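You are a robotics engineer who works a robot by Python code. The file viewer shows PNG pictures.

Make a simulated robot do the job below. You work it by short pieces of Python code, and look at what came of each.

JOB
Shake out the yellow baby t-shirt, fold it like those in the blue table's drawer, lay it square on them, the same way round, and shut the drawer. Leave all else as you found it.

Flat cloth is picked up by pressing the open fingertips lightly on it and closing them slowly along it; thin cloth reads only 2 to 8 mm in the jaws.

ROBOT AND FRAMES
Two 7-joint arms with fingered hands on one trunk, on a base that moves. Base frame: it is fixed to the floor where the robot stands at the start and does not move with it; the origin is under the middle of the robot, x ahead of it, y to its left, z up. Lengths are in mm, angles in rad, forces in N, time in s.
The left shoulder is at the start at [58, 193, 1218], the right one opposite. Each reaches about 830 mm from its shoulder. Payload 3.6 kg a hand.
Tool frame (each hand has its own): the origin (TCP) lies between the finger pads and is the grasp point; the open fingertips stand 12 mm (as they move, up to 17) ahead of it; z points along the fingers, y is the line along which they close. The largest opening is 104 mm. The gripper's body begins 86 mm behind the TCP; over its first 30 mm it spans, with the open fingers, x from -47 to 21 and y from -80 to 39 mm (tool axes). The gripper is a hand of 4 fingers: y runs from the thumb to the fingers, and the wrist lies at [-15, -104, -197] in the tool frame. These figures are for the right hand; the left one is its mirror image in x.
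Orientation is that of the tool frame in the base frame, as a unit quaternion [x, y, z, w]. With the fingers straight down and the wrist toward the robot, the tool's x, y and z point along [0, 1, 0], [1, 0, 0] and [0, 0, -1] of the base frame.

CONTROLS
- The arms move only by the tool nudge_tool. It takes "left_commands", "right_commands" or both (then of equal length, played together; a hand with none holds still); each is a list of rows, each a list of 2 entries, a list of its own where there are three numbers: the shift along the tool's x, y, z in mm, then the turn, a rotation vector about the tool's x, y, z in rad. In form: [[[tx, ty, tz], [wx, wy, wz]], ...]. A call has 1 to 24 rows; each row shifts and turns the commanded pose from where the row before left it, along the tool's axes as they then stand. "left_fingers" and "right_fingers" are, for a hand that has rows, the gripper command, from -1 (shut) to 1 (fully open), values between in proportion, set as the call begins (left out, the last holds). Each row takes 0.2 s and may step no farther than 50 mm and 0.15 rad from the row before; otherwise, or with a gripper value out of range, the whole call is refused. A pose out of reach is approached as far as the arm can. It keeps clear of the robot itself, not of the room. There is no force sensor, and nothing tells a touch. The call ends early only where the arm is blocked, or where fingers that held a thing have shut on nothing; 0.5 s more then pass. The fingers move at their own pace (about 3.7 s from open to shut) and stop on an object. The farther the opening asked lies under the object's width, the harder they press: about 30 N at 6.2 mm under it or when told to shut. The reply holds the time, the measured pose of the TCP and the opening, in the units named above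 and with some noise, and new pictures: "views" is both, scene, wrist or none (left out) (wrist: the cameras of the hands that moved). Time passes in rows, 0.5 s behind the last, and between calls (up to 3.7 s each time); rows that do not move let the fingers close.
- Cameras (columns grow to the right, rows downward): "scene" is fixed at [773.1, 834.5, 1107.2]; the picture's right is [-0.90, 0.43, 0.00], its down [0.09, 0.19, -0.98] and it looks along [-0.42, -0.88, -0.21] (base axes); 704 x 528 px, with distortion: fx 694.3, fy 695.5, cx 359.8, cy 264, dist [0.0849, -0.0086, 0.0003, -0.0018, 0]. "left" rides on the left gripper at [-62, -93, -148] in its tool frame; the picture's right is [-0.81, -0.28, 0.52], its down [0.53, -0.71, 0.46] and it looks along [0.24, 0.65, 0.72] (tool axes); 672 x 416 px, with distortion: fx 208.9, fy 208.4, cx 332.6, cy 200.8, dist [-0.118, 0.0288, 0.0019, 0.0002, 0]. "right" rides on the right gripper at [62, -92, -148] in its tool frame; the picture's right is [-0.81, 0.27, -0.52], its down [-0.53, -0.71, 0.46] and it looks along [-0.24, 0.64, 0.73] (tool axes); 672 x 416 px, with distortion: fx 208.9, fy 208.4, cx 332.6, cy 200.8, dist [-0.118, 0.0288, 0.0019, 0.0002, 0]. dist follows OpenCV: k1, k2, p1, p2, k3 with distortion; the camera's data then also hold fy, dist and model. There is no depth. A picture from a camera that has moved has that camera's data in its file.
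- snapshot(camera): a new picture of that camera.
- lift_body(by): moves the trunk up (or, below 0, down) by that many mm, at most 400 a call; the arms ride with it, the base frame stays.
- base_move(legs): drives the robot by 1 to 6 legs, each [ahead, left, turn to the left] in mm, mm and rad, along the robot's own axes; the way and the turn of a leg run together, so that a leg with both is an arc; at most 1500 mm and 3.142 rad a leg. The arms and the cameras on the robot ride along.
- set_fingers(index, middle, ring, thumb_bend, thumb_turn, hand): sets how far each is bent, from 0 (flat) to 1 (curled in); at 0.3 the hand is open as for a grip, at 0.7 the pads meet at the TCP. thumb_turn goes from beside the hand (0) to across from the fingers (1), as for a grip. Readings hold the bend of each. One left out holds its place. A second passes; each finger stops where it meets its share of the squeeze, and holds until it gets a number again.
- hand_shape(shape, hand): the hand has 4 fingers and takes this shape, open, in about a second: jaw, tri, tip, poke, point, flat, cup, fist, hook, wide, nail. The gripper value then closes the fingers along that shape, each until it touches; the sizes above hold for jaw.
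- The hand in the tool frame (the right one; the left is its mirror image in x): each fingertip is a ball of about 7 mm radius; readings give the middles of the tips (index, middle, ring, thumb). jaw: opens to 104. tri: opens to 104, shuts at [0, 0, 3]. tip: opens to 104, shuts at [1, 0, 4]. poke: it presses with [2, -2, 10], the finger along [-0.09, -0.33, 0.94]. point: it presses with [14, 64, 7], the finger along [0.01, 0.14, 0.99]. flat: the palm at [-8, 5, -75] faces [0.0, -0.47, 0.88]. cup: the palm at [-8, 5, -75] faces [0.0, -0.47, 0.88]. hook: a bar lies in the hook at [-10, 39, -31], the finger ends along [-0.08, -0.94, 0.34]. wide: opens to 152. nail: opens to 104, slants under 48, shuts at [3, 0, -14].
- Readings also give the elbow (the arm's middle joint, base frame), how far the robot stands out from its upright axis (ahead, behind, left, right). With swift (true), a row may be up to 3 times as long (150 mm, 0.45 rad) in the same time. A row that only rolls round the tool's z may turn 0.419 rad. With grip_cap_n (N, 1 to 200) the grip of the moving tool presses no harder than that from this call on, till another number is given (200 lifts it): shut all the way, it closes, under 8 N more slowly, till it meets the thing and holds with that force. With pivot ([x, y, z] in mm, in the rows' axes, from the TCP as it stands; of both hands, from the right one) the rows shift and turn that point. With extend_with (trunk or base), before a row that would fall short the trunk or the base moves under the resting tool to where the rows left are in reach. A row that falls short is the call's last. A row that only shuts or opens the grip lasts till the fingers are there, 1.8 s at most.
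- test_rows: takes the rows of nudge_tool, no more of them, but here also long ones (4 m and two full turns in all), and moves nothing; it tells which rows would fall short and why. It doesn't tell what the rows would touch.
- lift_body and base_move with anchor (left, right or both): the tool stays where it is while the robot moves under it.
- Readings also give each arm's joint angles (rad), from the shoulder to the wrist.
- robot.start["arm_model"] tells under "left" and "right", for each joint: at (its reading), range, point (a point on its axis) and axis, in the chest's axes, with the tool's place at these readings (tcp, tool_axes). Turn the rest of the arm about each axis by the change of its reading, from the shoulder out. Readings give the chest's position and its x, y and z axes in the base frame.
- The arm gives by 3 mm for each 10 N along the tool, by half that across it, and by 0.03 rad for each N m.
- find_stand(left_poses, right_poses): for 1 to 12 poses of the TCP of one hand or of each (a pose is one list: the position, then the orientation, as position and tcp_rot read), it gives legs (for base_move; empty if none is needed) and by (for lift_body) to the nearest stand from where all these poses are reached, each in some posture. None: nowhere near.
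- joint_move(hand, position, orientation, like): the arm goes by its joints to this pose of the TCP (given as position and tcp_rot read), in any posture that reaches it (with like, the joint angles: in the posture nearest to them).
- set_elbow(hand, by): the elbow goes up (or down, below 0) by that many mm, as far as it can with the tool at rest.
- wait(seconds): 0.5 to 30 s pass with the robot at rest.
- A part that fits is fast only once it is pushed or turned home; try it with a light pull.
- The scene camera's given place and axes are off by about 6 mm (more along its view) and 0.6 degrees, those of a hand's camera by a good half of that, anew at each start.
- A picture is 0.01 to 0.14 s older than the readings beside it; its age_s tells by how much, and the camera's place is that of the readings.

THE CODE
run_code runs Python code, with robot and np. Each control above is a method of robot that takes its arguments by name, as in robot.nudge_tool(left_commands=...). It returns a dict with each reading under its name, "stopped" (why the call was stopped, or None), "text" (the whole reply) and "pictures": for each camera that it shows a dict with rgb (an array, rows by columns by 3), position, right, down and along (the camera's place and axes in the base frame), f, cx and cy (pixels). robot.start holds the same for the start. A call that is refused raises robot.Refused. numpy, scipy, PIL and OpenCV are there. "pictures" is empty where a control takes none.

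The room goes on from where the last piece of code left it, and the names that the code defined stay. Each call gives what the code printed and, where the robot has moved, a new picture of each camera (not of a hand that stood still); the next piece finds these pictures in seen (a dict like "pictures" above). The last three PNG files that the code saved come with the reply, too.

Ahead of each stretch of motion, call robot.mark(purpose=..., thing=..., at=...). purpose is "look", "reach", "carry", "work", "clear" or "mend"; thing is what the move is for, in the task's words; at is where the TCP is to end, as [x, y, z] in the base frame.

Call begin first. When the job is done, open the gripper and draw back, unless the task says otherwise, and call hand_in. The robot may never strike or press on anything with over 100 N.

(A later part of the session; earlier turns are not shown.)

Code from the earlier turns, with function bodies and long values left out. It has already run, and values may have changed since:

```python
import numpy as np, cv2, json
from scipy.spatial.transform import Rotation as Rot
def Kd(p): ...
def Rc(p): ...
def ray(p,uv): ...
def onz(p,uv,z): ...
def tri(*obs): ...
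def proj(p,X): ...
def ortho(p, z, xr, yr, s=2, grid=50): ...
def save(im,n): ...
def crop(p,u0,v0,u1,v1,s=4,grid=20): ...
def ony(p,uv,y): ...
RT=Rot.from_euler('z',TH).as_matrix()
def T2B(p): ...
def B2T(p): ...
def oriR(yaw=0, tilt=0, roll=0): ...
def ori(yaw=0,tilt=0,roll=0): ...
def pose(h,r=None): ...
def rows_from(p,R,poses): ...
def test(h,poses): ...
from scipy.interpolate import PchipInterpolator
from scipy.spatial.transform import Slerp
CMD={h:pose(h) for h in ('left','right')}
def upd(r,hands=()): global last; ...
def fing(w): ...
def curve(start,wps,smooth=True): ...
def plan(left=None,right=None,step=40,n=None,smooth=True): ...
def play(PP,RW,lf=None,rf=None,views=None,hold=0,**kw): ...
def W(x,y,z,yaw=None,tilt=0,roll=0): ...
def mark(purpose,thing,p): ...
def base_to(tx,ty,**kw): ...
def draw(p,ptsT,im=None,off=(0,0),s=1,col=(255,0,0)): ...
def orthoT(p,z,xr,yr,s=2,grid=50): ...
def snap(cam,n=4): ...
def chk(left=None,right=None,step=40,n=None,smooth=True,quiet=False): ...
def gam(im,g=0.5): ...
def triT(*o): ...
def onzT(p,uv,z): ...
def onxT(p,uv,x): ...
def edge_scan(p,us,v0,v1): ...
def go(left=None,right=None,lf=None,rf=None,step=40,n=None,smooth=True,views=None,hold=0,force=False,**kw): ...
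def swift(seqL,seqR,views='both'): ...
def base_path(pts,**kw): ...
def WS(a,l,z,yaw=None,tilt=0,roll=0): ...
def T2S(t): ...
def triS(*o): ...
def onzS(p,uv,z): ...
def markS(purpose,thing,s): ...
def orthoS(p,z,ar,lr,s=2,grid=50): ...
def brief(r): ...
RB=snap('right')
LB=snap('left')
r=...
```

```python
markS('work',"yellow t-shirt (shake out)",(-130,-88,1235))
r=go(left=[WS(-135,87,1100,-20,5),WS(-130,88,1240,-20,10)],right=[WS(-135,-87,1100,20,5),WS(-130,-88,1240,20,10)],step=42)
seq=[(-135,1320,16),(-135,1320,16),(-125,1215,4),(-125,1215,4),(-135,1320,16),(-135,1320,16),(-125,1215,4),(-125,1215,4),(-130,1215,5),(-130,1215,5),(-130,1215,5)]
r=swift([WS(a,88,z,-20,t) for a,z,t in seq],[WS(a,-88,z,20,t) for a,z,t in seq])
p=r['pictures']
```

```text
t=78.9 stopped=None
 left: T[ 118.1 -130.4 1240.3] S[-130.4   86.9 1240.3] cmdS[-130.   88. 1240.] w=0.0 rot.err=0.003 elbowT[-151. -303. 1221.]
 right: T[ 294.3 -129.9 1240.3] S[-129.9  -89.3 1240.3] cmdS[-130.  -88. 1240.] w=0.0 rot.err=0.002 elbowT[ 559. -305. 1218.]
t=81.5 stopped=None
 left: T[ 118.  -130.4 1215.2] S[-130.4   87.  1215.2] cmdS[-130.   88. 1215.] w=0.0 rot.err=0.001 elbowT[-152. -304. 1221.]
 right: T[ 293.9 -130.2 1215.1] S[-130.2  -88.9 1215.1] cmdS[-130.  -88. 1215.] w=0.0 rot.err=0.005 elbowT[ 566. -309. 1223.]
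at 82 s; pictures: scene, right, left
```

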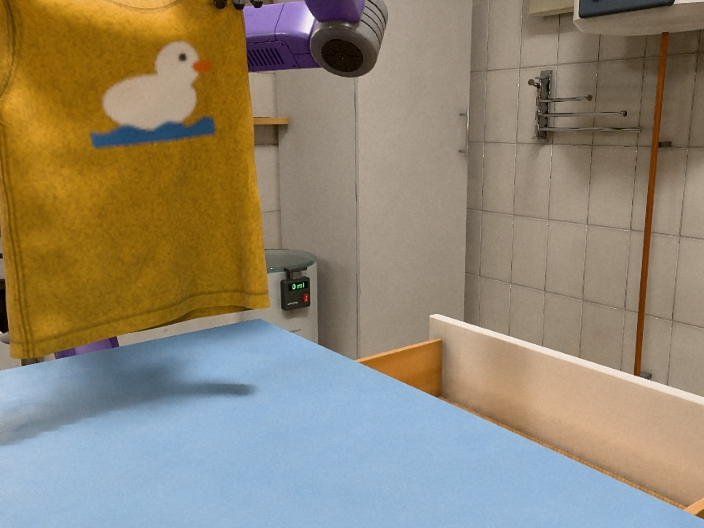

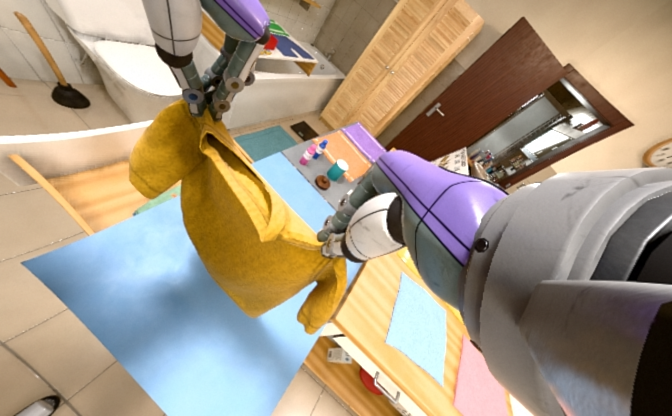

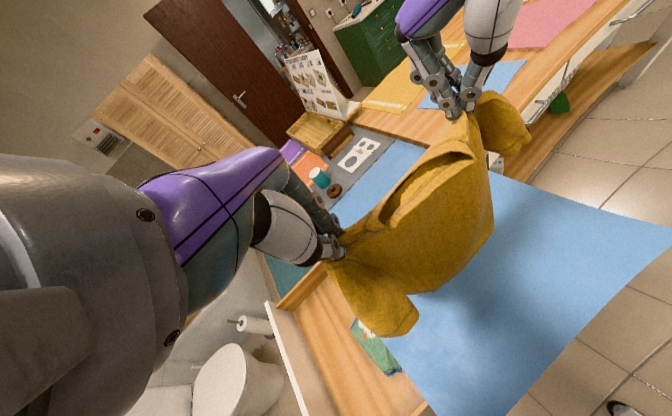

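```python
def onaS(p,uv,a):
    o,v=ray(p,uv); o=B2T(o); v=v@RT; return T2S(o+v*(a-o[1])/v[1])
for a in (-130,-110): print(onaS(p['scene'],(10,358),a),onaS(p['scene'],(270,307),a),onaS(p['scene'],(140,332),a))
print('table edge',onzS(p['right'],(22,264),838),onzS(p['right'],(150,400),838),onzS(p['left'],(670,228),838),onzS(p['left'],(530,410),838))
for yaw,t in [(20,0),(35,0),(35,-10),(50,-5)]:
    path=[(-230,1200),(-322,1175),(-324,1130),(-290,1105),(-200,1030),(-100,930),(-30,862)]
    print(yaw,t,chk(left=[WS(a,88,z,-yaw,t) for a,z in path],right=[WS(a,-88,z,yaw,t) for a,z in path],step=35))
```

```text
[-130.  -132.2  901.7] [-130.   118.5  903. ] [-130.   -22.4  902.7]
[-110.  -135.6  908.2] [-110.   107.1  909.4] [-110.   -29.2  909.1]
table edge [-314.2  201.   838. ] [-314.6  -96.1  838. ] [-307.9 -279.2  838. ] [-332.5   87.8  838. ]
19 rows: ['left hand would fall short: row 6, 7, 8 (row 6: joint 4 at its end (1 is at the shoulder); short by 9.0 mm and 0.0 rad; another posture of the arm reaches the last pose; with extend_with the robot looks for a place from which the rows are in reach)', 'right hand would fall short: row 6, 7, 8 (row 6: joint 4 at its end (1 is at the shoulder); short by 6.0 mm and 0.0 rad; another posture of the arm reaches the last pose; with extend_with the robot looks for a place from which the rows are in reach)']
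20 0 False
19 rows: ['left hand would fall short: row 7, 8 (row 7: joint 4 at its end (1 is at the shoulder); short by 29.0 mm and 0.0 rad; another posture of the arm reaches the last pose; with extend_with the robot looks for a place from which the rows are in reach)', 'right hand would fall short: row 7, 8 (row 7: joint 4 at its end (1 is at the shoulder); short by 25.0 mm and 0.0 rad; another posture of the arm reaches the last pose; with extend_with the robot looks for a place from which the rows are in reach)']
35 0 False
19 rows: ['left hand would fall short: row 8 (row 8: joint 4 at its end (1 is at the shoulder); short by 5.0 mm and 0.0 rad; another posture of the arm reaches the last pose; with extend_with the robot looks for a place from which the rows are in reach)']
35 -10 False
21 rows: ['left hand would fall short: row 10 (row 10: joint 4 at its end (1 is at the shoulder); short by 10.0 mm and 0.0 rad; another posture of the arm reaches the last pose; with extend_with the robot looks for a place from which the rows are in reach)']
50 -5 False
at 84 s; pictures: scene
```

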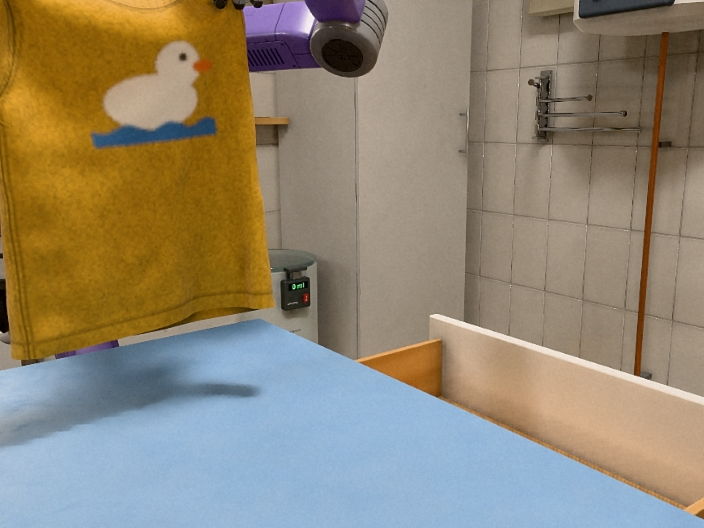

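```python
for yaw,t in [(22,-15),(22,-20),(28,-22),(22,-26)]:
    path=[(-240,1200,t/2),(-333,1178,t),(-335,1105,t),(-300,1085,t),(-200,992,t/2),(-100,900,0),(-62,868,3),(-36,860,5)]
    Lp=[WS(a,88,z,-yaw,k) for a,z,k in path];Rp=[WS(a,-88,z,yaw,k) for a,z,k in path]
    if chk(left=Lp,right=Rp,step=25): break
else: raise RuntimeError
print(yaw,t)
markS('carry',"yellow t-shirt (lay flat)",(-36,-88,860))
r=go(left=Lp[:2],right=Rp[:2],step=22,hold=2,views='both')
```

```text
27 rows: ['left hand would fall short: row 11 (row 11: joint 4 at its end (1 is at the shoulder); short by 24.0 mm and 0.0 rad; another posture of the arm reaches the last pose; with extend_with the robot looks for a place from which the rows are in reach)', 'right hand would fall short: row 11 (row 11: joint 4 at its end (1 is at the shoulder); short by 13.0 mm and 0.0 rad; another posture of the arm reaches the last pose; with extend_with the robot looks for a place from which the rows are in reach)']
27 rows: ['every row is in reach']
22 -20
t=86.2 stopped=None
 left: T[ 118.1 -332.6 1177.7] S[-332.6   86.9 1177.7] cmdS[-333.   88. 1178.] w=0.0 rot.err=0.005 elbowT[-183. -342. 1308.]
 right: T[ 293.6 -332.2 1177.7] S[-332.2  -88.6 1177.7] cmdS[-333.  -88. 1178.] w=0.0 rot.err=0.008 elbowT[ 595. -347. 1308.]
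at 86 s; pictures: scene, right, left
```

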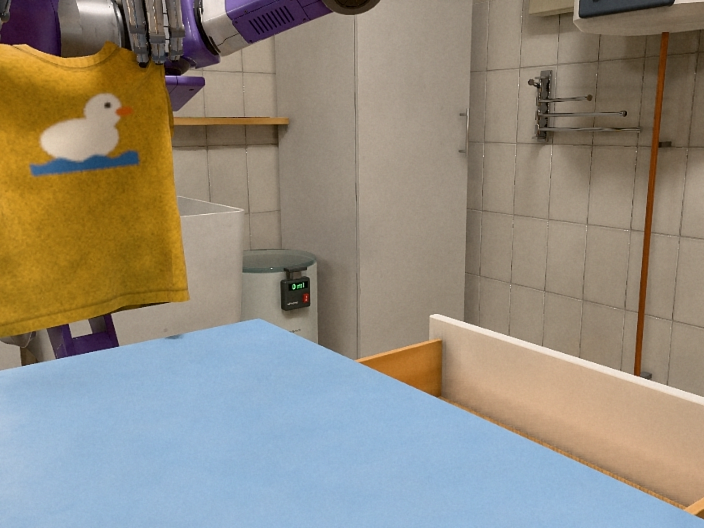

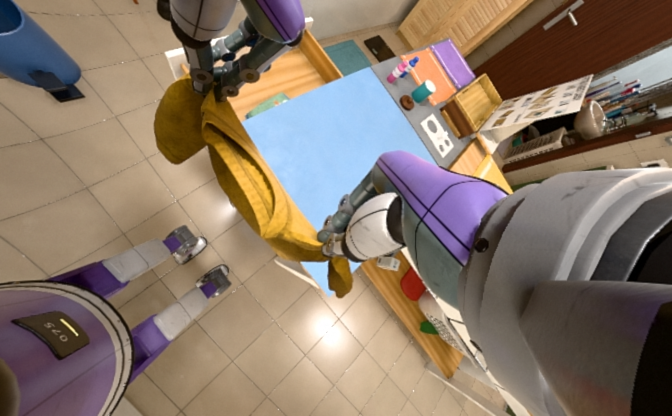

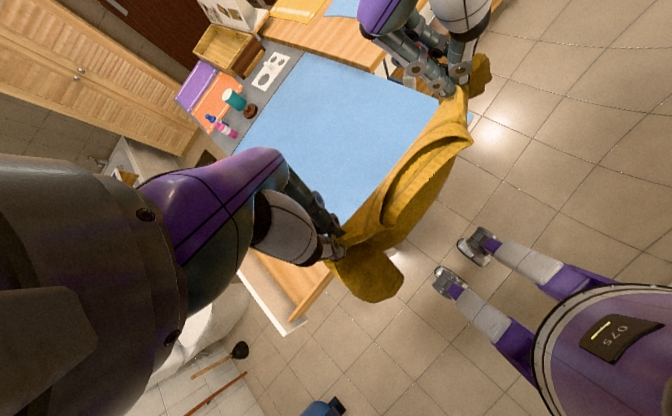

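```python
for yaw,t in [(22,-24),(22,-28),(22,-32)]:
    path=[(-349,1150,t),(-347,1105,t),(-300,1085,-20),(-200,992,-10),(-100,900,0),(-75,878,3)]
    Lp=[WS(a,88,z,-yaw,k) for a,z,k in path];Rp=[WS(a,-88,z,yaw,k) for a,z,k in path]
    if chk(left=Lp,right=Rp,step=20): break
else: raise RuntimeError
r=go(left=Lp,right=Rp,step=20,views='both')
p=r['pictures']
save(orthoS(p['right'],840,(-380,50),(-240,240),s=2,grid=20),'a'); save(orthoS(p['left'],840,(-380,50),(-240,240),s=2,grid=20),'b')
```

```text
22 rows: ['every row is in reach']
t=92.7 stopped=None
 left: T[117.7 -74.7 877.9] S[-74.7  87.3 877.9] cmdS[-75.  88. 878.] w=0.0 rot.err=0.005 elbowT[-173. -333. 1132.]
 right: T[293.8 -74.7 878.1] S[-74.7 -88.8 878.1] cmdS[-75. -88. 878.] w=0.0 rot.err=0.005 elbowT[ 582. -337. 1129.]
at 93 s; pictures: scene, right, left, a.png, b.png
```

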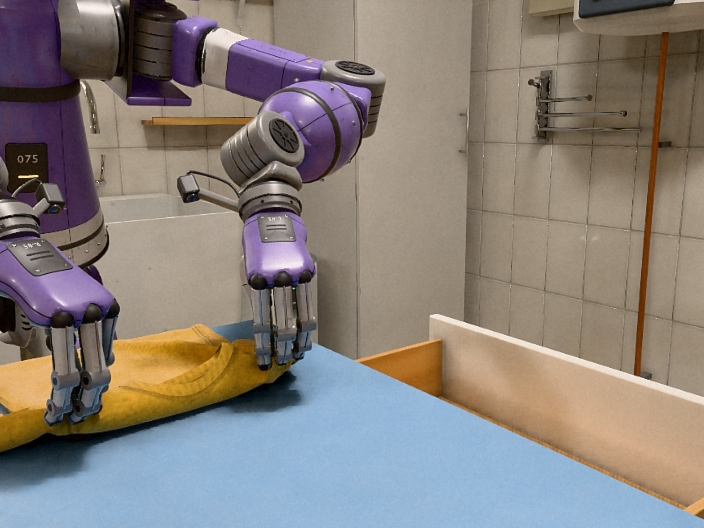

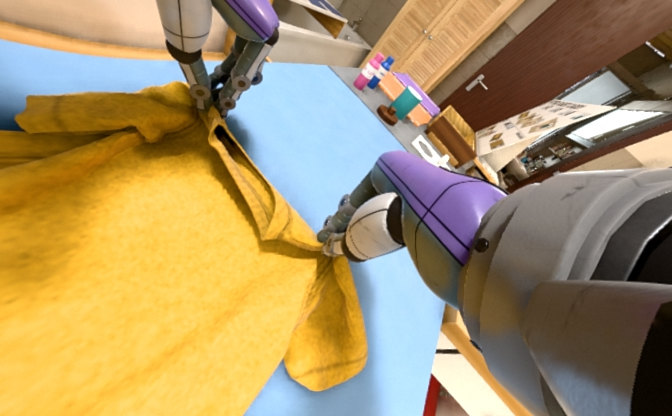

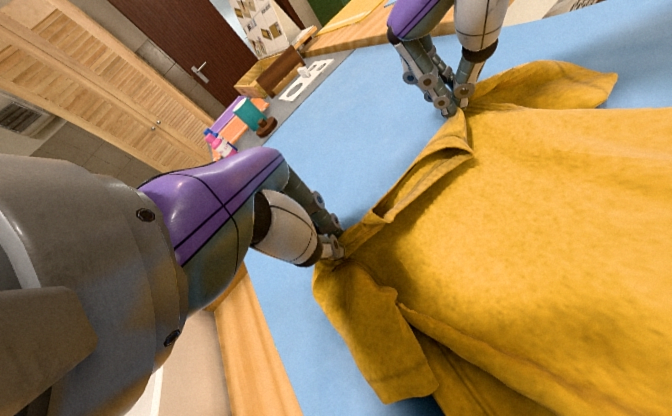

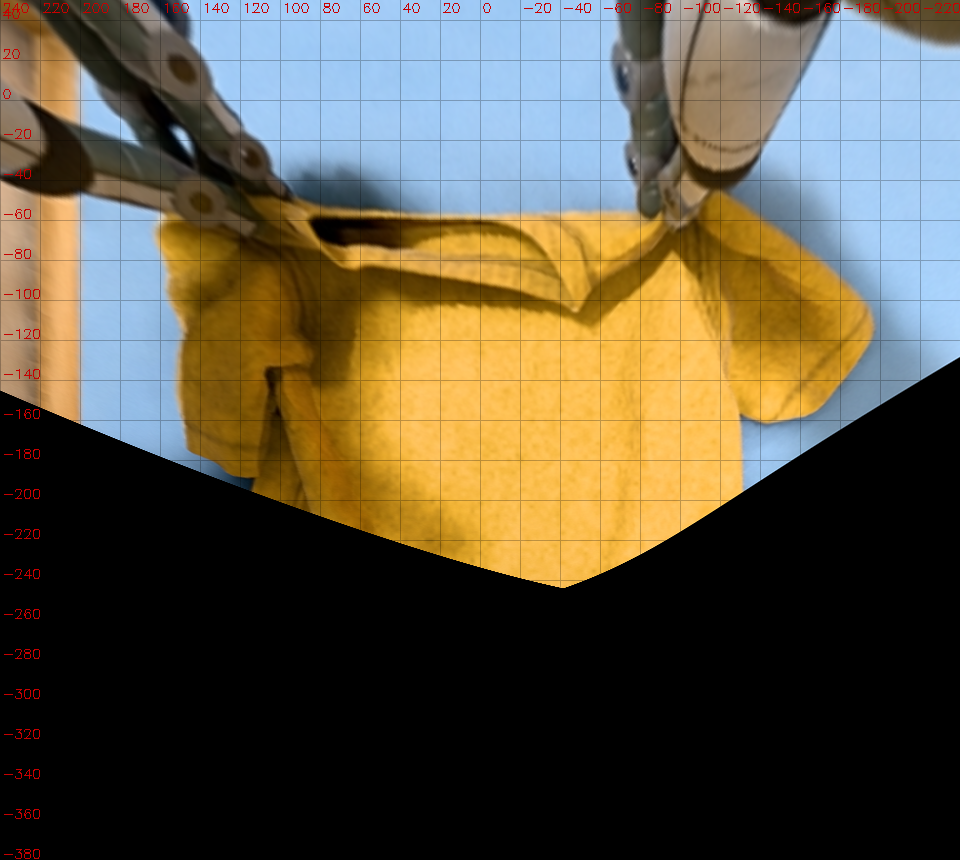

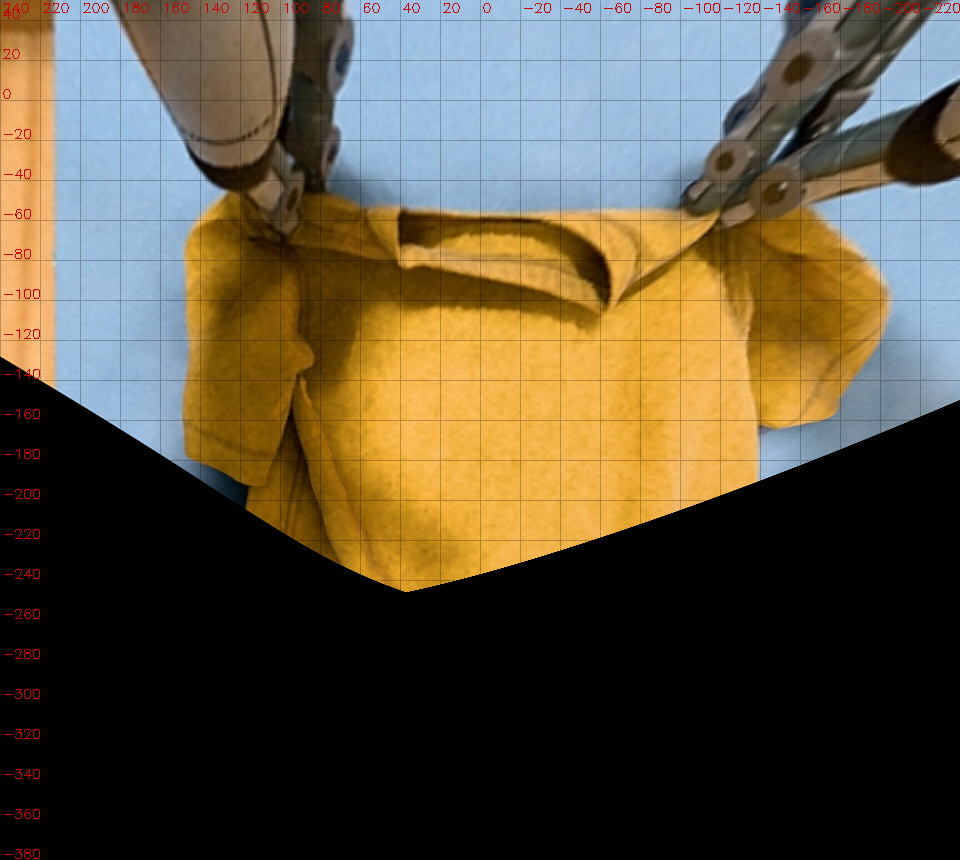

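```python
SC=snap('scene',3)
save(crop(SC,0,290,330,470,s=4),'a')
print('edge',[onzS(SC,uv,831) for uv in [(261,319),(0,370)]])
```

```text
edge [array([-308.7,  205.1,  831. ]), array([-313.7, -111.1,  831. ])]
at 94 s; pictures: a.png
```

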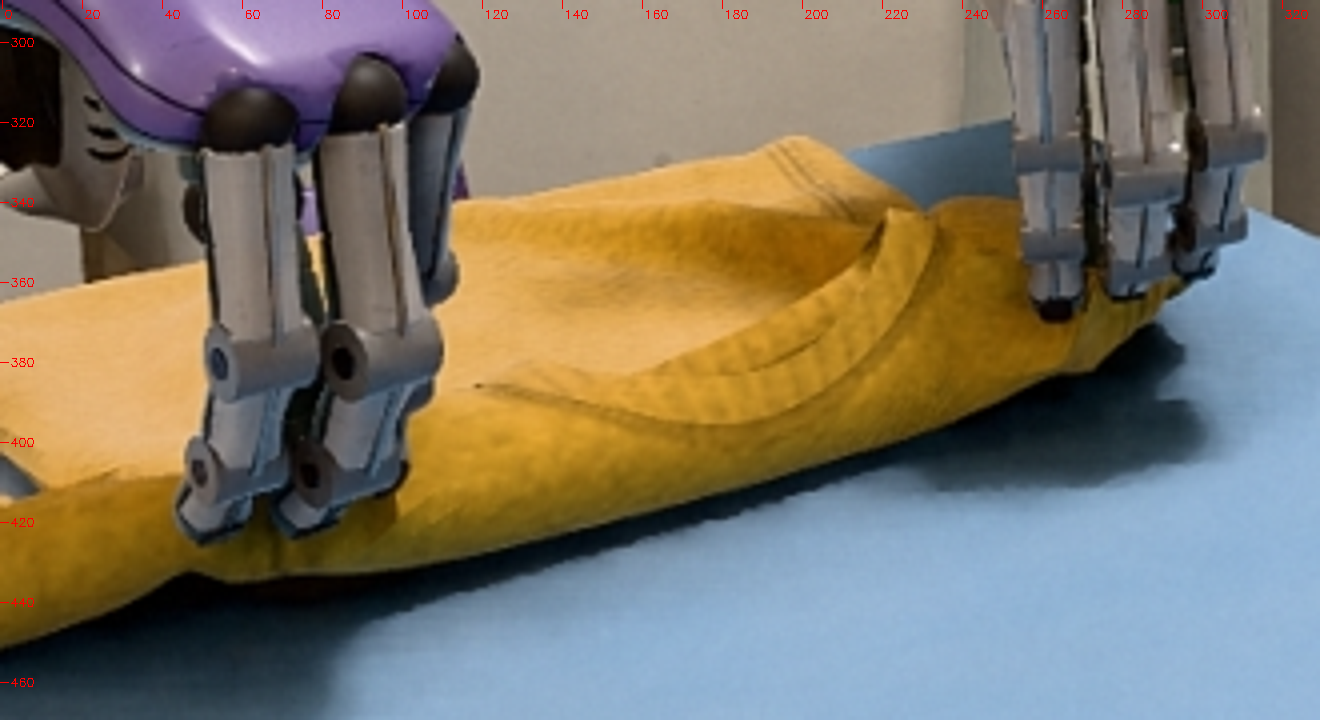

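```python
r=go(left=[WS(-55,89,872,-15,-15),WS(-36,90,860,-12,-28)],right=[WS(-55,-89,872,15,-15),WS(-36,-90,860,12,-28)],step=25,views='both')
p=r['pictures']
save(crop(p['scene'],0,290,330,470,s=4),'a')
save(orthoS(p['right'],845,(-380,50),(-240,240),s=2,grid=20),'b')
```

```text
t=95.7 stopped=None
 left: T[116.1 -36.1 860.3] S[-36.1  88.9 860.3] cmdS[-36.  90. 860.] w=0.0 rot.err=0.004 elbowT[ -49. -274. 1141.]
 right: T[295.2 -35.4 860.1] S[-35.4 -90.2 860.1] cmdS[-36. -90. 860.] w=0.0 rot.err=0.005 elbowT[ 454. -277. 1140.]
at 96 s; pictures: scene, right, left, a.png, b.png
```

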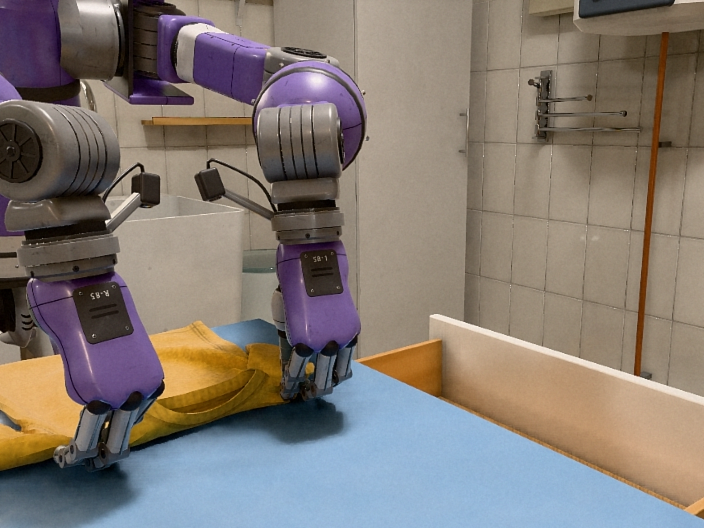

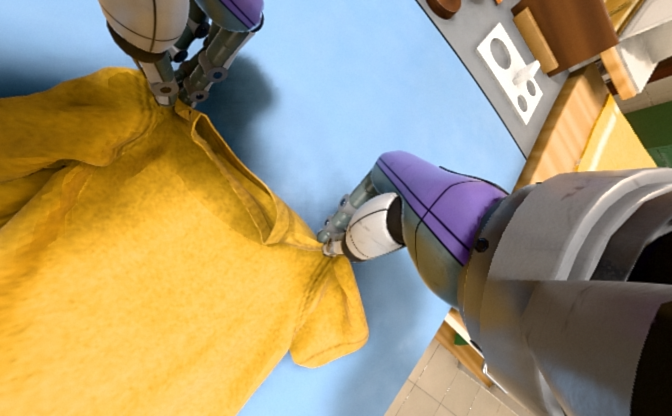

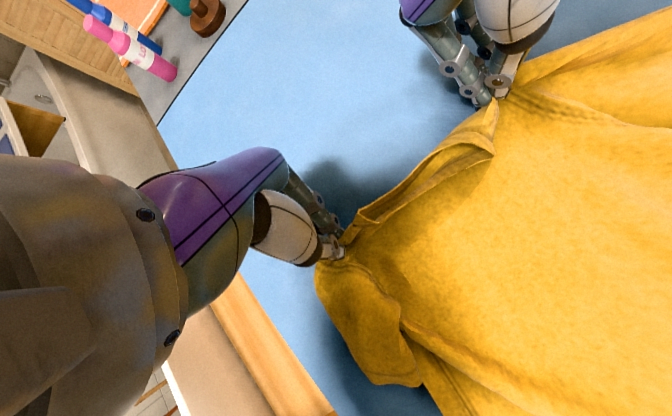

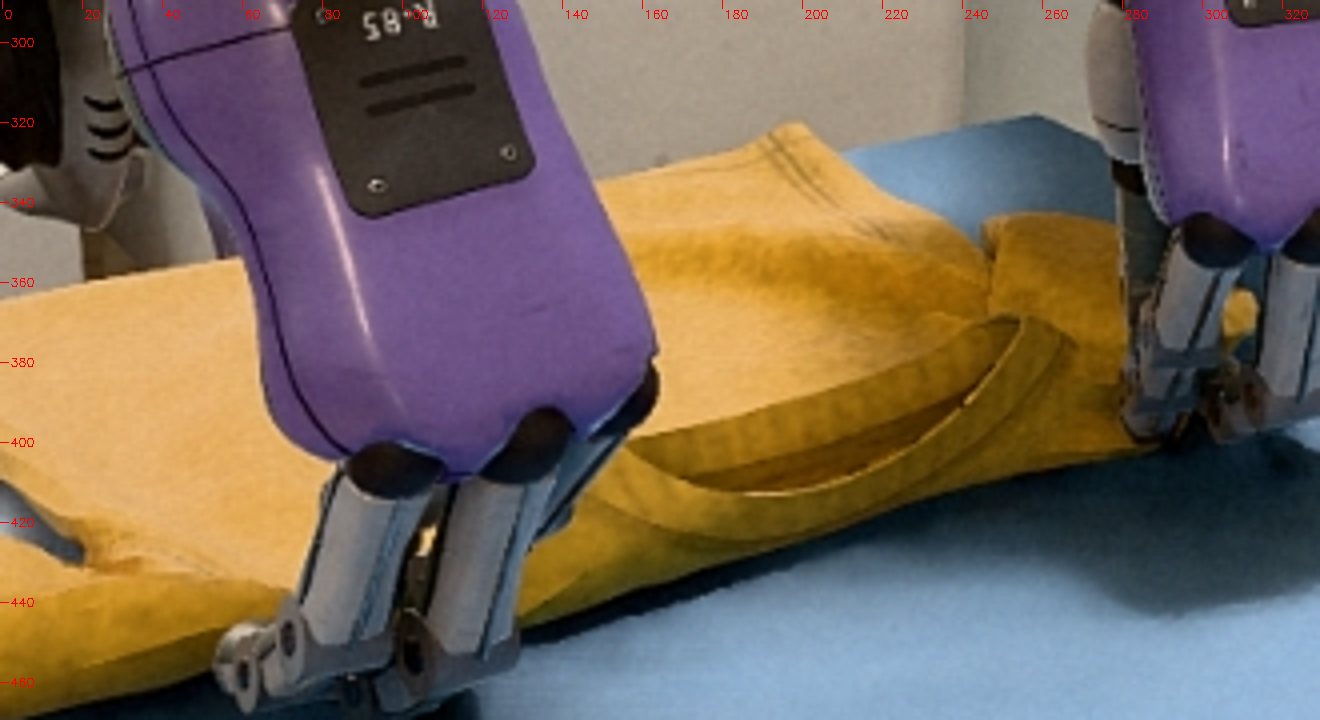

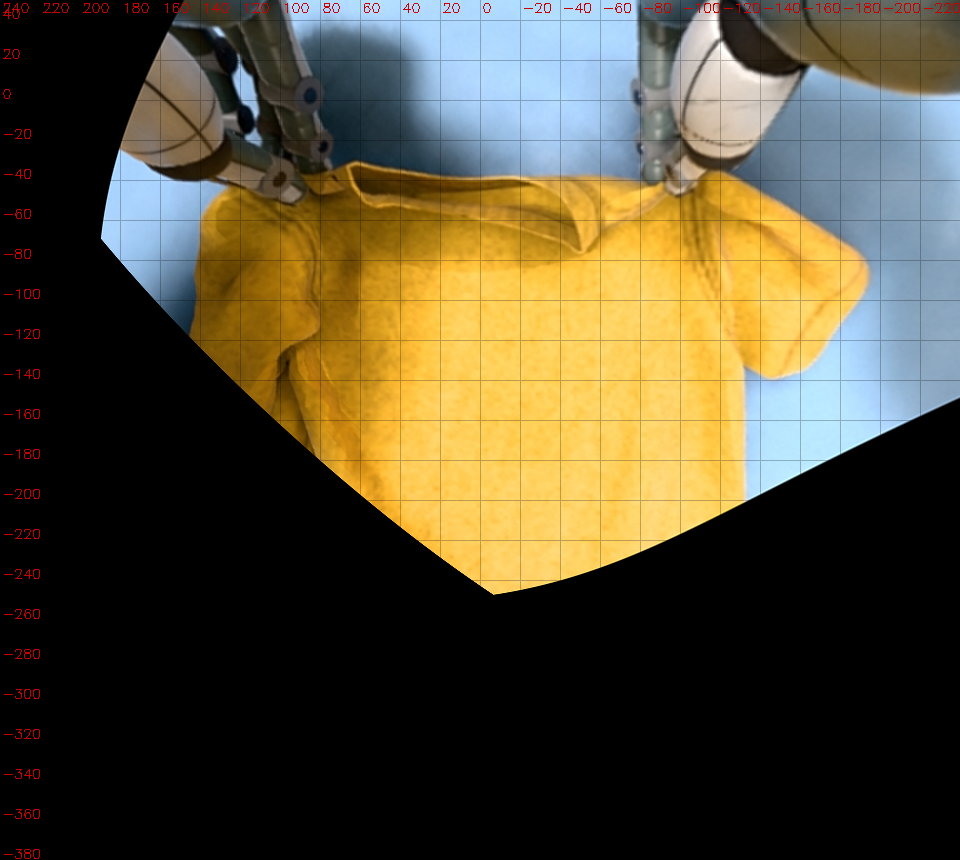

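```python
markS('clear',"yellow t-shirt",(-180,-170,985))
r=go(left=[WS(-32,90,864,-12,-22)],right=[WS(-32,-90,864,12,-22)],lf=40,rf=40,n=2,hold=2)
r=go(left=[WS(-8,92,880,-12,-12),WS(-40,120,940,-20,-4),WS(-190,175,985,-30,0)],right=[WS(-8,-92,880,12,-12),WS(-40,-120,940,20,-4),WS(-190,-175,985,30,0)],step=35)
RC=snap('right');LC=snap('left');SC=snap('scene',2)
save(orthoS(RC,842,(-380,50),(-240,240),s=2.2,grid=20),'a'); save(orthoS(LC,842,(-380,50),(-240,240),s=2.2,grid=20),'b')
```

```text
t=96.9 stopped=None
 left: T[115.6 -31.9 864.4] S[-31.9  89.4 864.4] cmdS[-32.  90. 864.] w=40.6 rot.err=0.002 elbowT[ -73. -278. 1146.]
 right: T[295.9 -32.1 864.1] S[-32.1 -90.9 864.1] cmdS[-32. -90. 864.] w=40.6 rot.err=0.004 elbowT[ 481. -281. 1144.]
t=99.3 stopped=None
 left: T[  31.2 -189.9  985.4] S[-189.9  173.8  985.4] cmdS[-190.  175.  985.] w=40.6 rot.err=0.004 elbowT[-271. -440. 1200.]
 right: T[ 380.9 -190.3  984.8] S[-190.3 -175.9  984.8] cmdS[-190. -175.  985.] w=40.6 rot.err=0.005 elbowT[ 681. -441. 1197.]
at 99 s; pictures: scene, right, left, a.png, b.png
```

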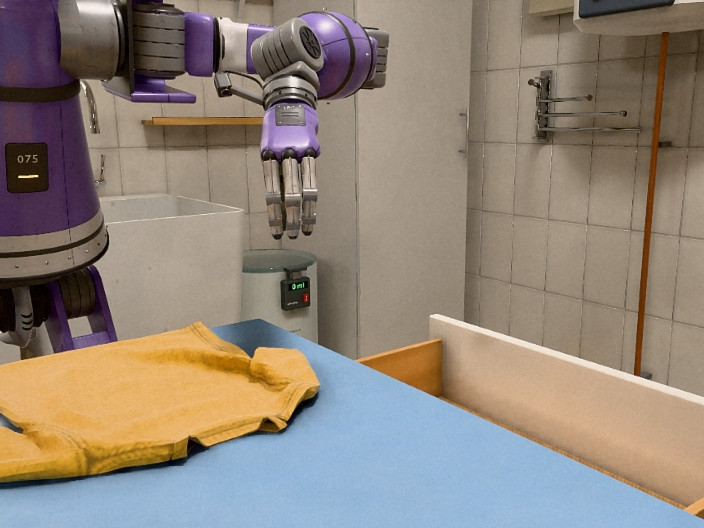

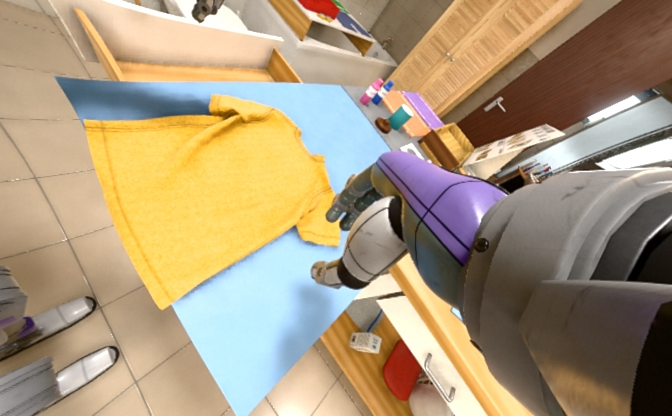

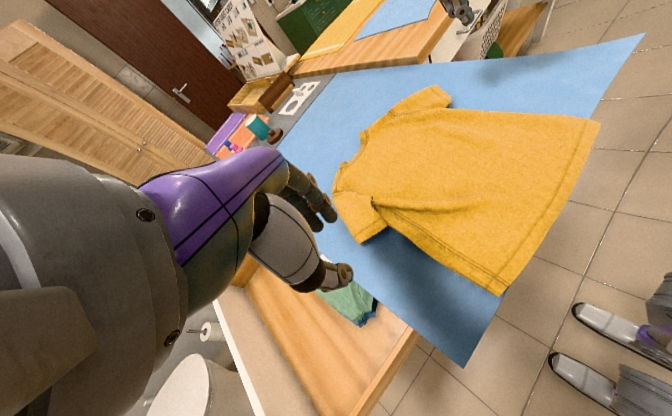

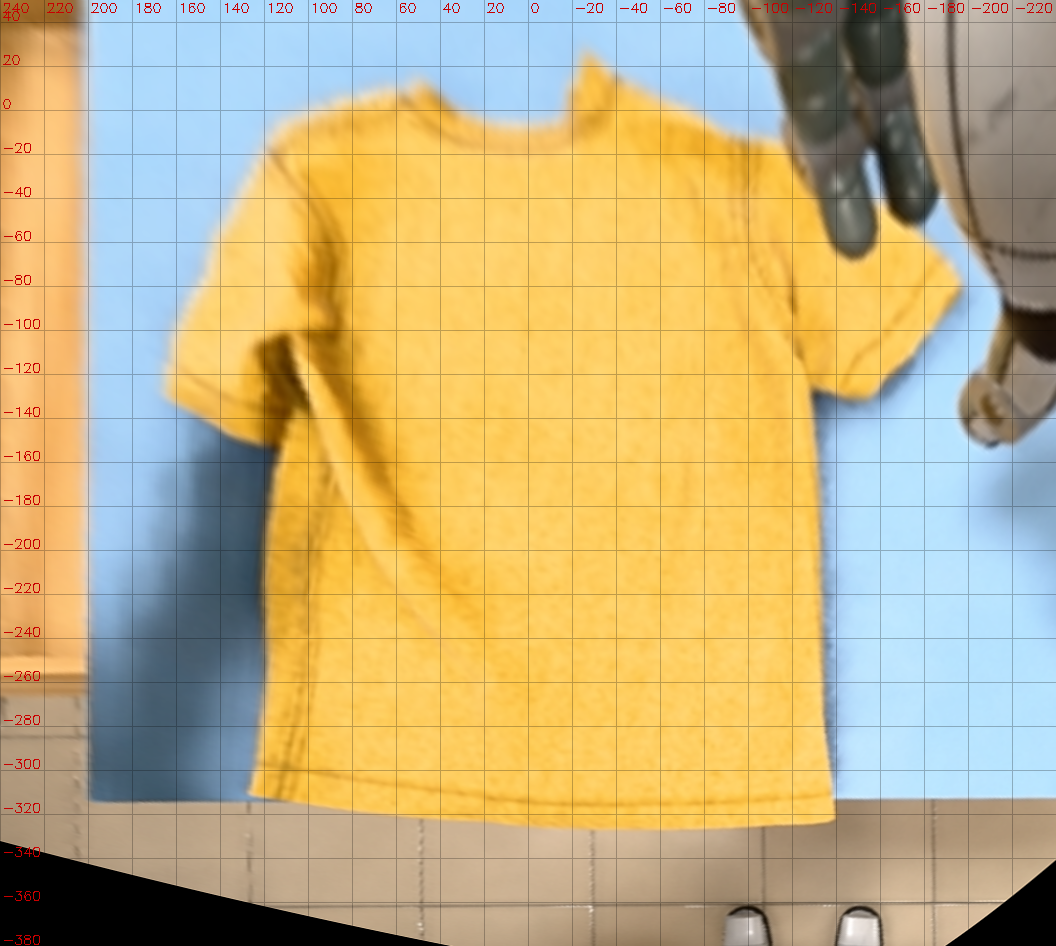

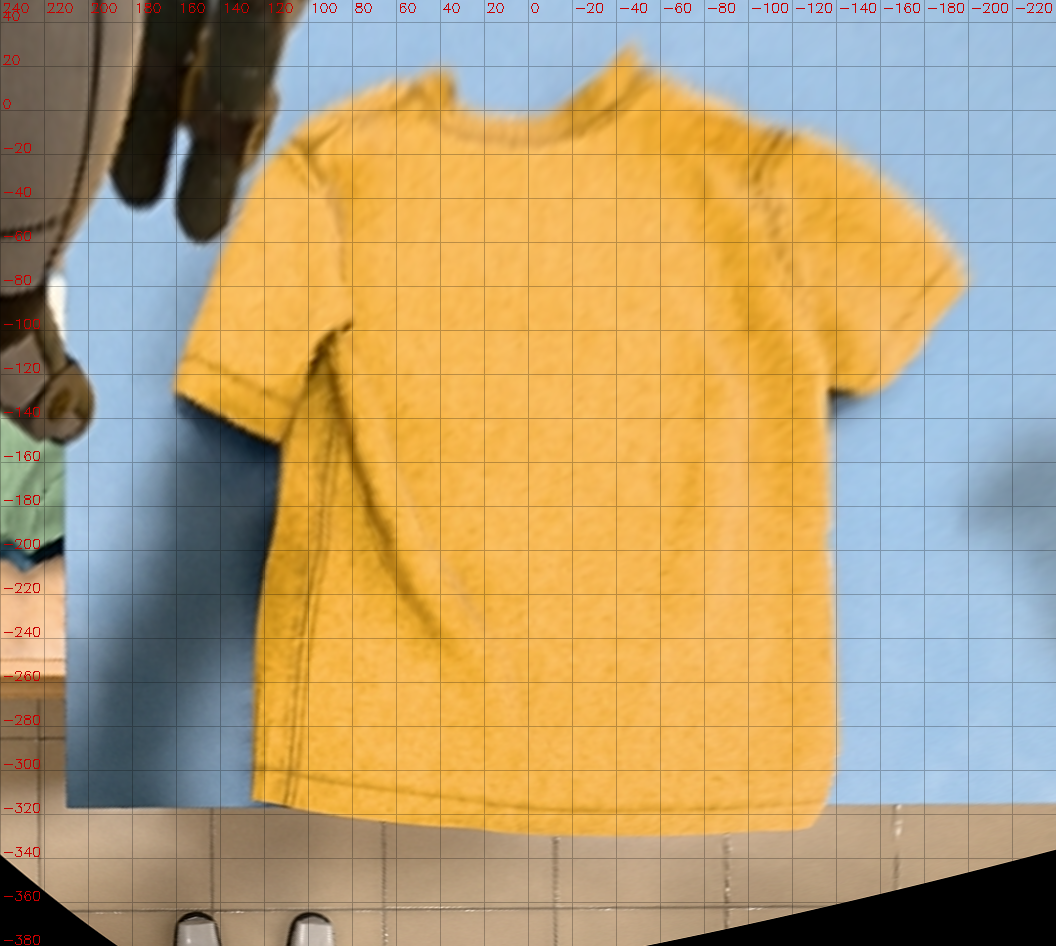

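```python
print('hemL',triS((RC,(85,121)),(LC,(502,297))),'hemR',triS((RC,(164,309)),(LC,(600,122))))
print('L sleeve top tip',triS((RC,(212,95)),(LC,(360,244))),'under',triS((RC,(209,113)),(LC,(388,227))))
print('R sleeve top tip',triS((RC,(339,245)),(LC,(437,85))),'neckR',triS((RC,(325,156)),(LC,(361,132))))
print('table corners',triS((RC,(56,77)),(LC,(464,369))),triS((RC,(242,415)),(LC,(644,34))))
Lp=[WS(-108,150,885,-70,0),WS(-108,146,850,-70,0),WS(-100,160,868,-72,0),WS(-72,185,872,-85,0),WS(-75,90,925,-85,-5),WS(-76,15,895,-85,-15),WS(-76,-14,868,-85,-20)]
Rp=[WS(-288,116,885,88,0),WS(-288,116,850,88,0),WS(-288,116,858,88,0),WS(-288,114,862,88,0),WS(-288,72,885,88,12),WS(-288,40,876,88,22),WS(-288,25,866,88,25)]
t=robot.test_rows(left_commands=rows_from(*CMD['left'],Lp),right_commands=rows_from(*CMD['right'],Rp)); print(t['text'])
```

```text
hemL (array([-313.4,  123.8,  841.8]), [2.8, 2.8]) hemR (array([-323.3, -139. ,  833. ]), [2.6, 2.6])
L sleeve top tip (array([-130.9,  160.4,  843.7]), [0.3, 0.3]) under (array([-155.4,  115.3,  844.4]), [0.1, 0.1])
R sleeve top tip (array([ -80.4, -197.1,  843.9]), [2.1, 2.1]) neckR (array([  8.7, -36.9, 856.6]), [1.5, 1.5])
table corners (array([-316. ,  211. ,  831.8]), [2.6, 2.6]) (array([-311.2, -277.6,  839.3]), [3.0, 3.0])
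every row is in reach
left fingertips at the last pose, as now bent (base frame): [[694.0, 221.0, 855.0], [689.0, 237.0, 855.0], [685.0, 254.0, 858.0], [643.0, 212.0, 875.0]]
right fingertips at the last pose, as now bent (base frame): [[649.0, -6.0, 873.0], [646.0, 10.0, 873.0], [644.0, 27.0, 878.0], [697.0, 8.0, 851.0]]
at 99 s; pictures: scene
```

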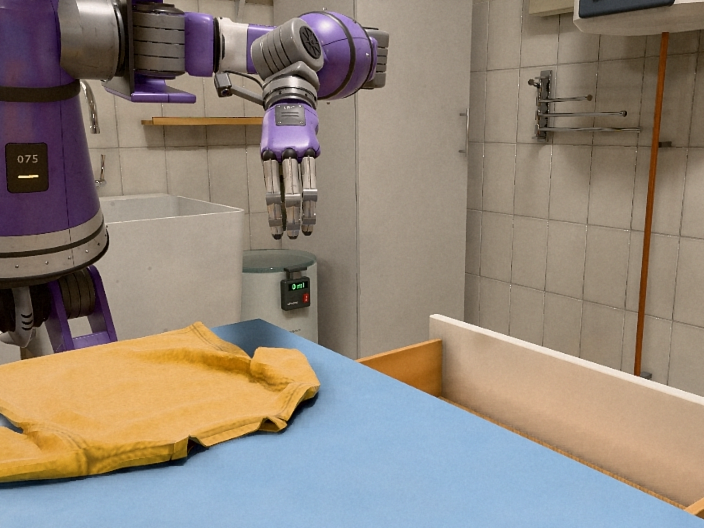

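```python
def plan(left=None,right=None,step=40,n=None,smooth=True):
    WP={h:w for h,w in (('left',left),('right',right)) if w}
    PS={};RS={};D={}
    for h,w in WP.items():
        ps=[CMD[h][0]]+[np.array(x[0],float) for x in w]; Rs=[CMD[h][1]]
        for x in w: Rs.append(x[1] if x[1] is not None else Rs[-1])
        PS[h]=np.array(ps);RS[h]=np.array(Rs)
        D[h]=np.array([max(np.linalg.norm(ps[i+1]-ps[i]),280*Rot.from_matrix(Rs[i].T@Rs[i+1]).magnitude(),1e-2) for i in range(len(w))])
    if len(WP)==2 and len(left)==len(right): D['left']=D['right']=np.maximum(D['left'],D['right'])
    C={}
    for h in WP:
        s=np.r_[0,np.cumsum(D[h])]; s=s/s[-1]
        f=PchipInterpolator(s,PS[h]) if smooth and len(s)>2 else (lambda t,s=s,h=h:np.array([np.interp(t,s,PS[h][:,k]) for k in range(3)]))
        C[h]=(f,Slerp(s,Rot.from_matrix(RS[h])))
    N=n or max(1,int(np.ceil(max(d.sum() for d in D.values())/step)))
    while True:
        u=np.arange(1,N+1)/N
        if N>=4: u=0.6*u+0.4*(0.5-0.5*np.cos(np.pi*u))
        u=np.clip(u,0,1)
        PP={h:[(np.array(c[0](t)),c[1](t).as_matrix()) for t in u] for h,c in C.items()}
        RW={h:rows_from(*CMD[h],PP[h]) for h in C}
        if all(np.linalg.norm(a)<49.5 and np.linalg.norm(b)<0.148 for h in RW for a,b in RW[h]): return PP,RW
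        N+=1
markS('reach',"yellow t-shirt's left side",(-108,146,850))
r=go(left=[WS(-130,165,950,-55,0),WS(-108,148,885,-70,0)],right=[WS(-280,10,940,68,0),WS(-288,115,885,88,0)],lf=34,rf=34,step=42)
RD=snap('right',2);LD=snap('left',2)
save(orthoS(RD,843,(-340,-140),(20,220),s=4,grid=20),'a'); save(orthoS(LD,846,(-200,20),(20,220),s=4,grid=20),'b')
```

```text
t=101.5 stopped=None
 left: T[  58.2 -108.1  885.5] S[-108.1  146.8  885.5] cmdS[-108.  148.  885.] w=32.8 rot.err=0.005 elbowT[-208. -360. 1148.]
 right: T[  90.5 -287.3  884.6] S[-287.3  114.5  884.6] cmdS[-288.  115.  885.] w=32.8 rot.err=0.006 elbowT[ 481. -287. 1128.]
at 101 s; pictures: scene, right, left, a.png, b.png
```

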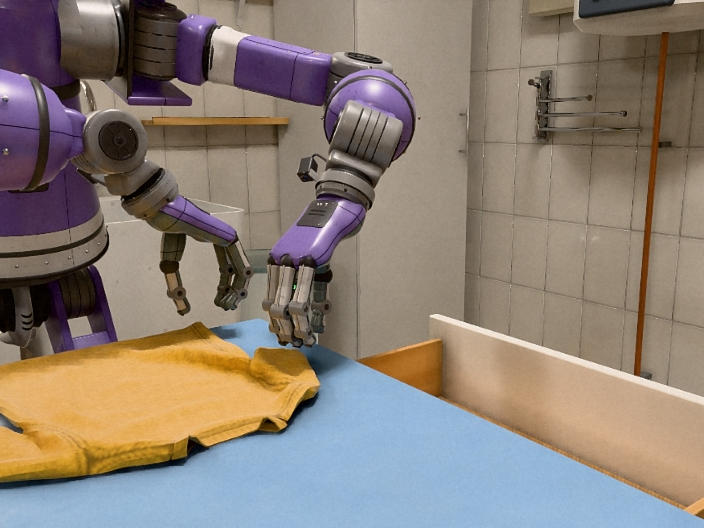

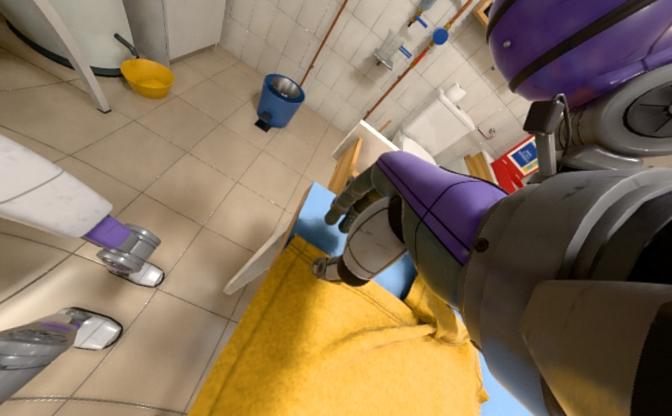

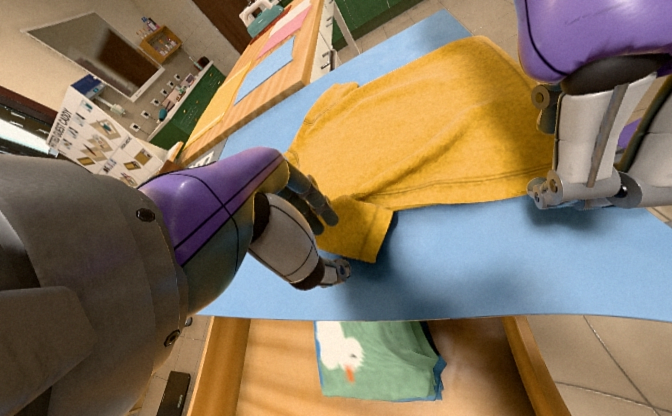

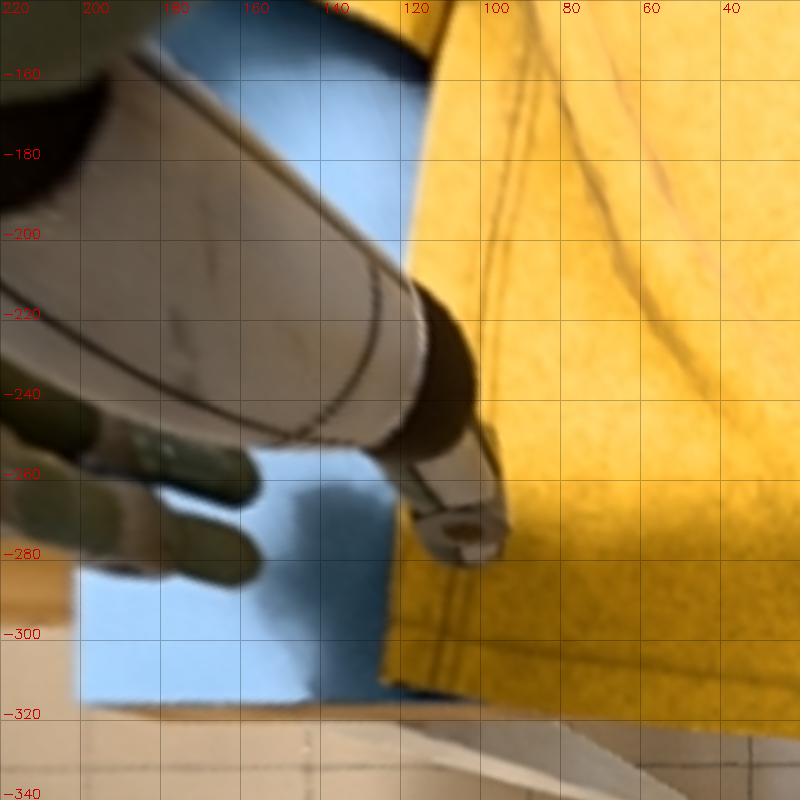

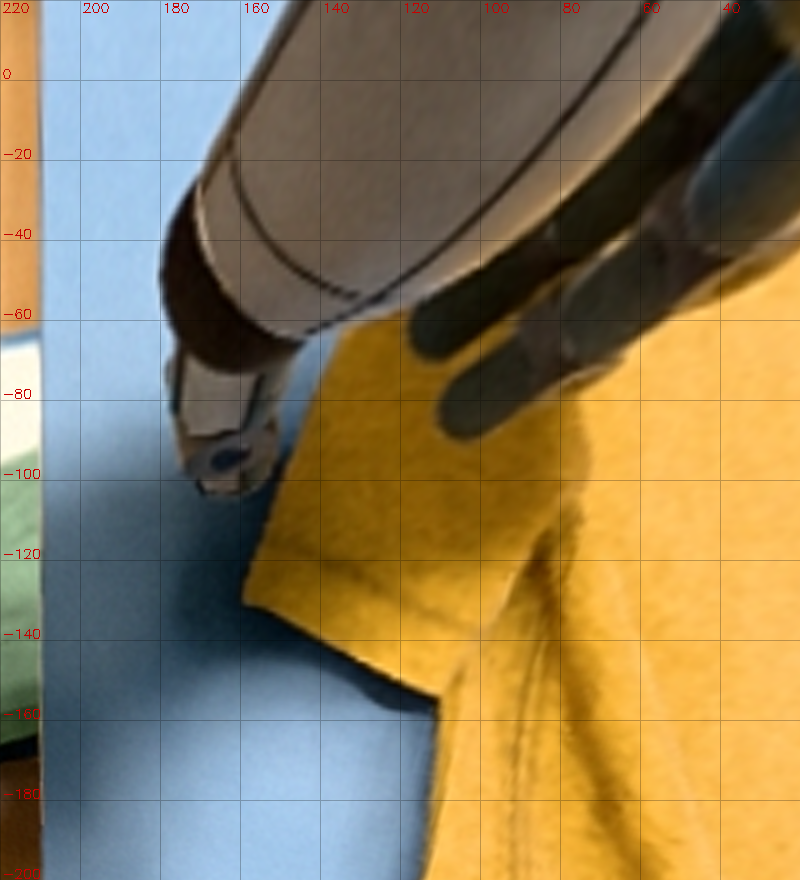

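```python
Lg=WS(-108,144,850,-72,0);Rg=WS(-288,114,850,88,0)
r=go(left=[Lg],right=[Rg],step=10)
r=go(left=[Lg],right=[Rg],lf=0,rf=0,n=1,hold=5)
markS('work',"yellow t-shirt (fold left side)",(-76,-14,868))
r=go(left=[WS(-102,156,868,-74,0),WS(-76,183,872,-85,0)],right=[WS(-288,115,860,88,0),WS(-288,113,864,88,0)],step=12,views='both')
print(r['left_fingertips'],r['right_fingertips'])
save(crop(r['pictures']['scene'],0,270,380,500,s=3),'a')
```

```text
t=102.8 stopped=None
 left: T[  62.4 -107.5  852.7] S[-107.5  142.6  852.7] cmdS[-108.  144.  850.] w=32.8 rot.err=0.006 elbowT[-197. -354. 1134.]
 right: T[  91.1 -288.   853.6] S[-288.   113.9  853.6] cmdS[-288.  114.  850.] w=33.5 rot.err=0.007 elbowT[ 478. -291. 1112.]
t=105.7 stopped=None
 left: T[  63.4 -107.8  853. ] S[-107.8  141.6  853. ] cmdS[-108.  144.  850.] w=0.0 rot.err=0.004 elbowT[-197. -354. 1134.]
 right: T[  91.3 -287.5  853.1] S[-287.5  113.7  853.1] cmdS[-288.  114.  850.] w=0.0 rot.err=0.009 elbowT[ 479. -291. 1112.]
t=107.6 stopped=None
 left: T[ 23.3 -75.9 872.4] S[-75.9 181.7 872.4] cmdS[-76. 183. 872.] w=0.0 rot.err=0.004 elbowT[-177. -336. 1133.]
 right: T[  92.6 -287.   863.9] S[-287.   112.4  863.9] cmdS[-288.  113.  864.] w=0.0 rot.err=0.005 elbowT[ 482. -290. 1117.]
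[[-6.7, 4.2, 5.4], [11.3, 3.1, 4.3], [28.1, -0.8, -0.1], [1.1, -6.9, 3.8]] [[6.4, 0.5, 3.5], [-10.5, -0.5, 3.6], [-28.5, -0.2, 0.7], [-0.7, -7.2, 1.9]]
at 108 s; pictures: scene, right, left, a.png
```

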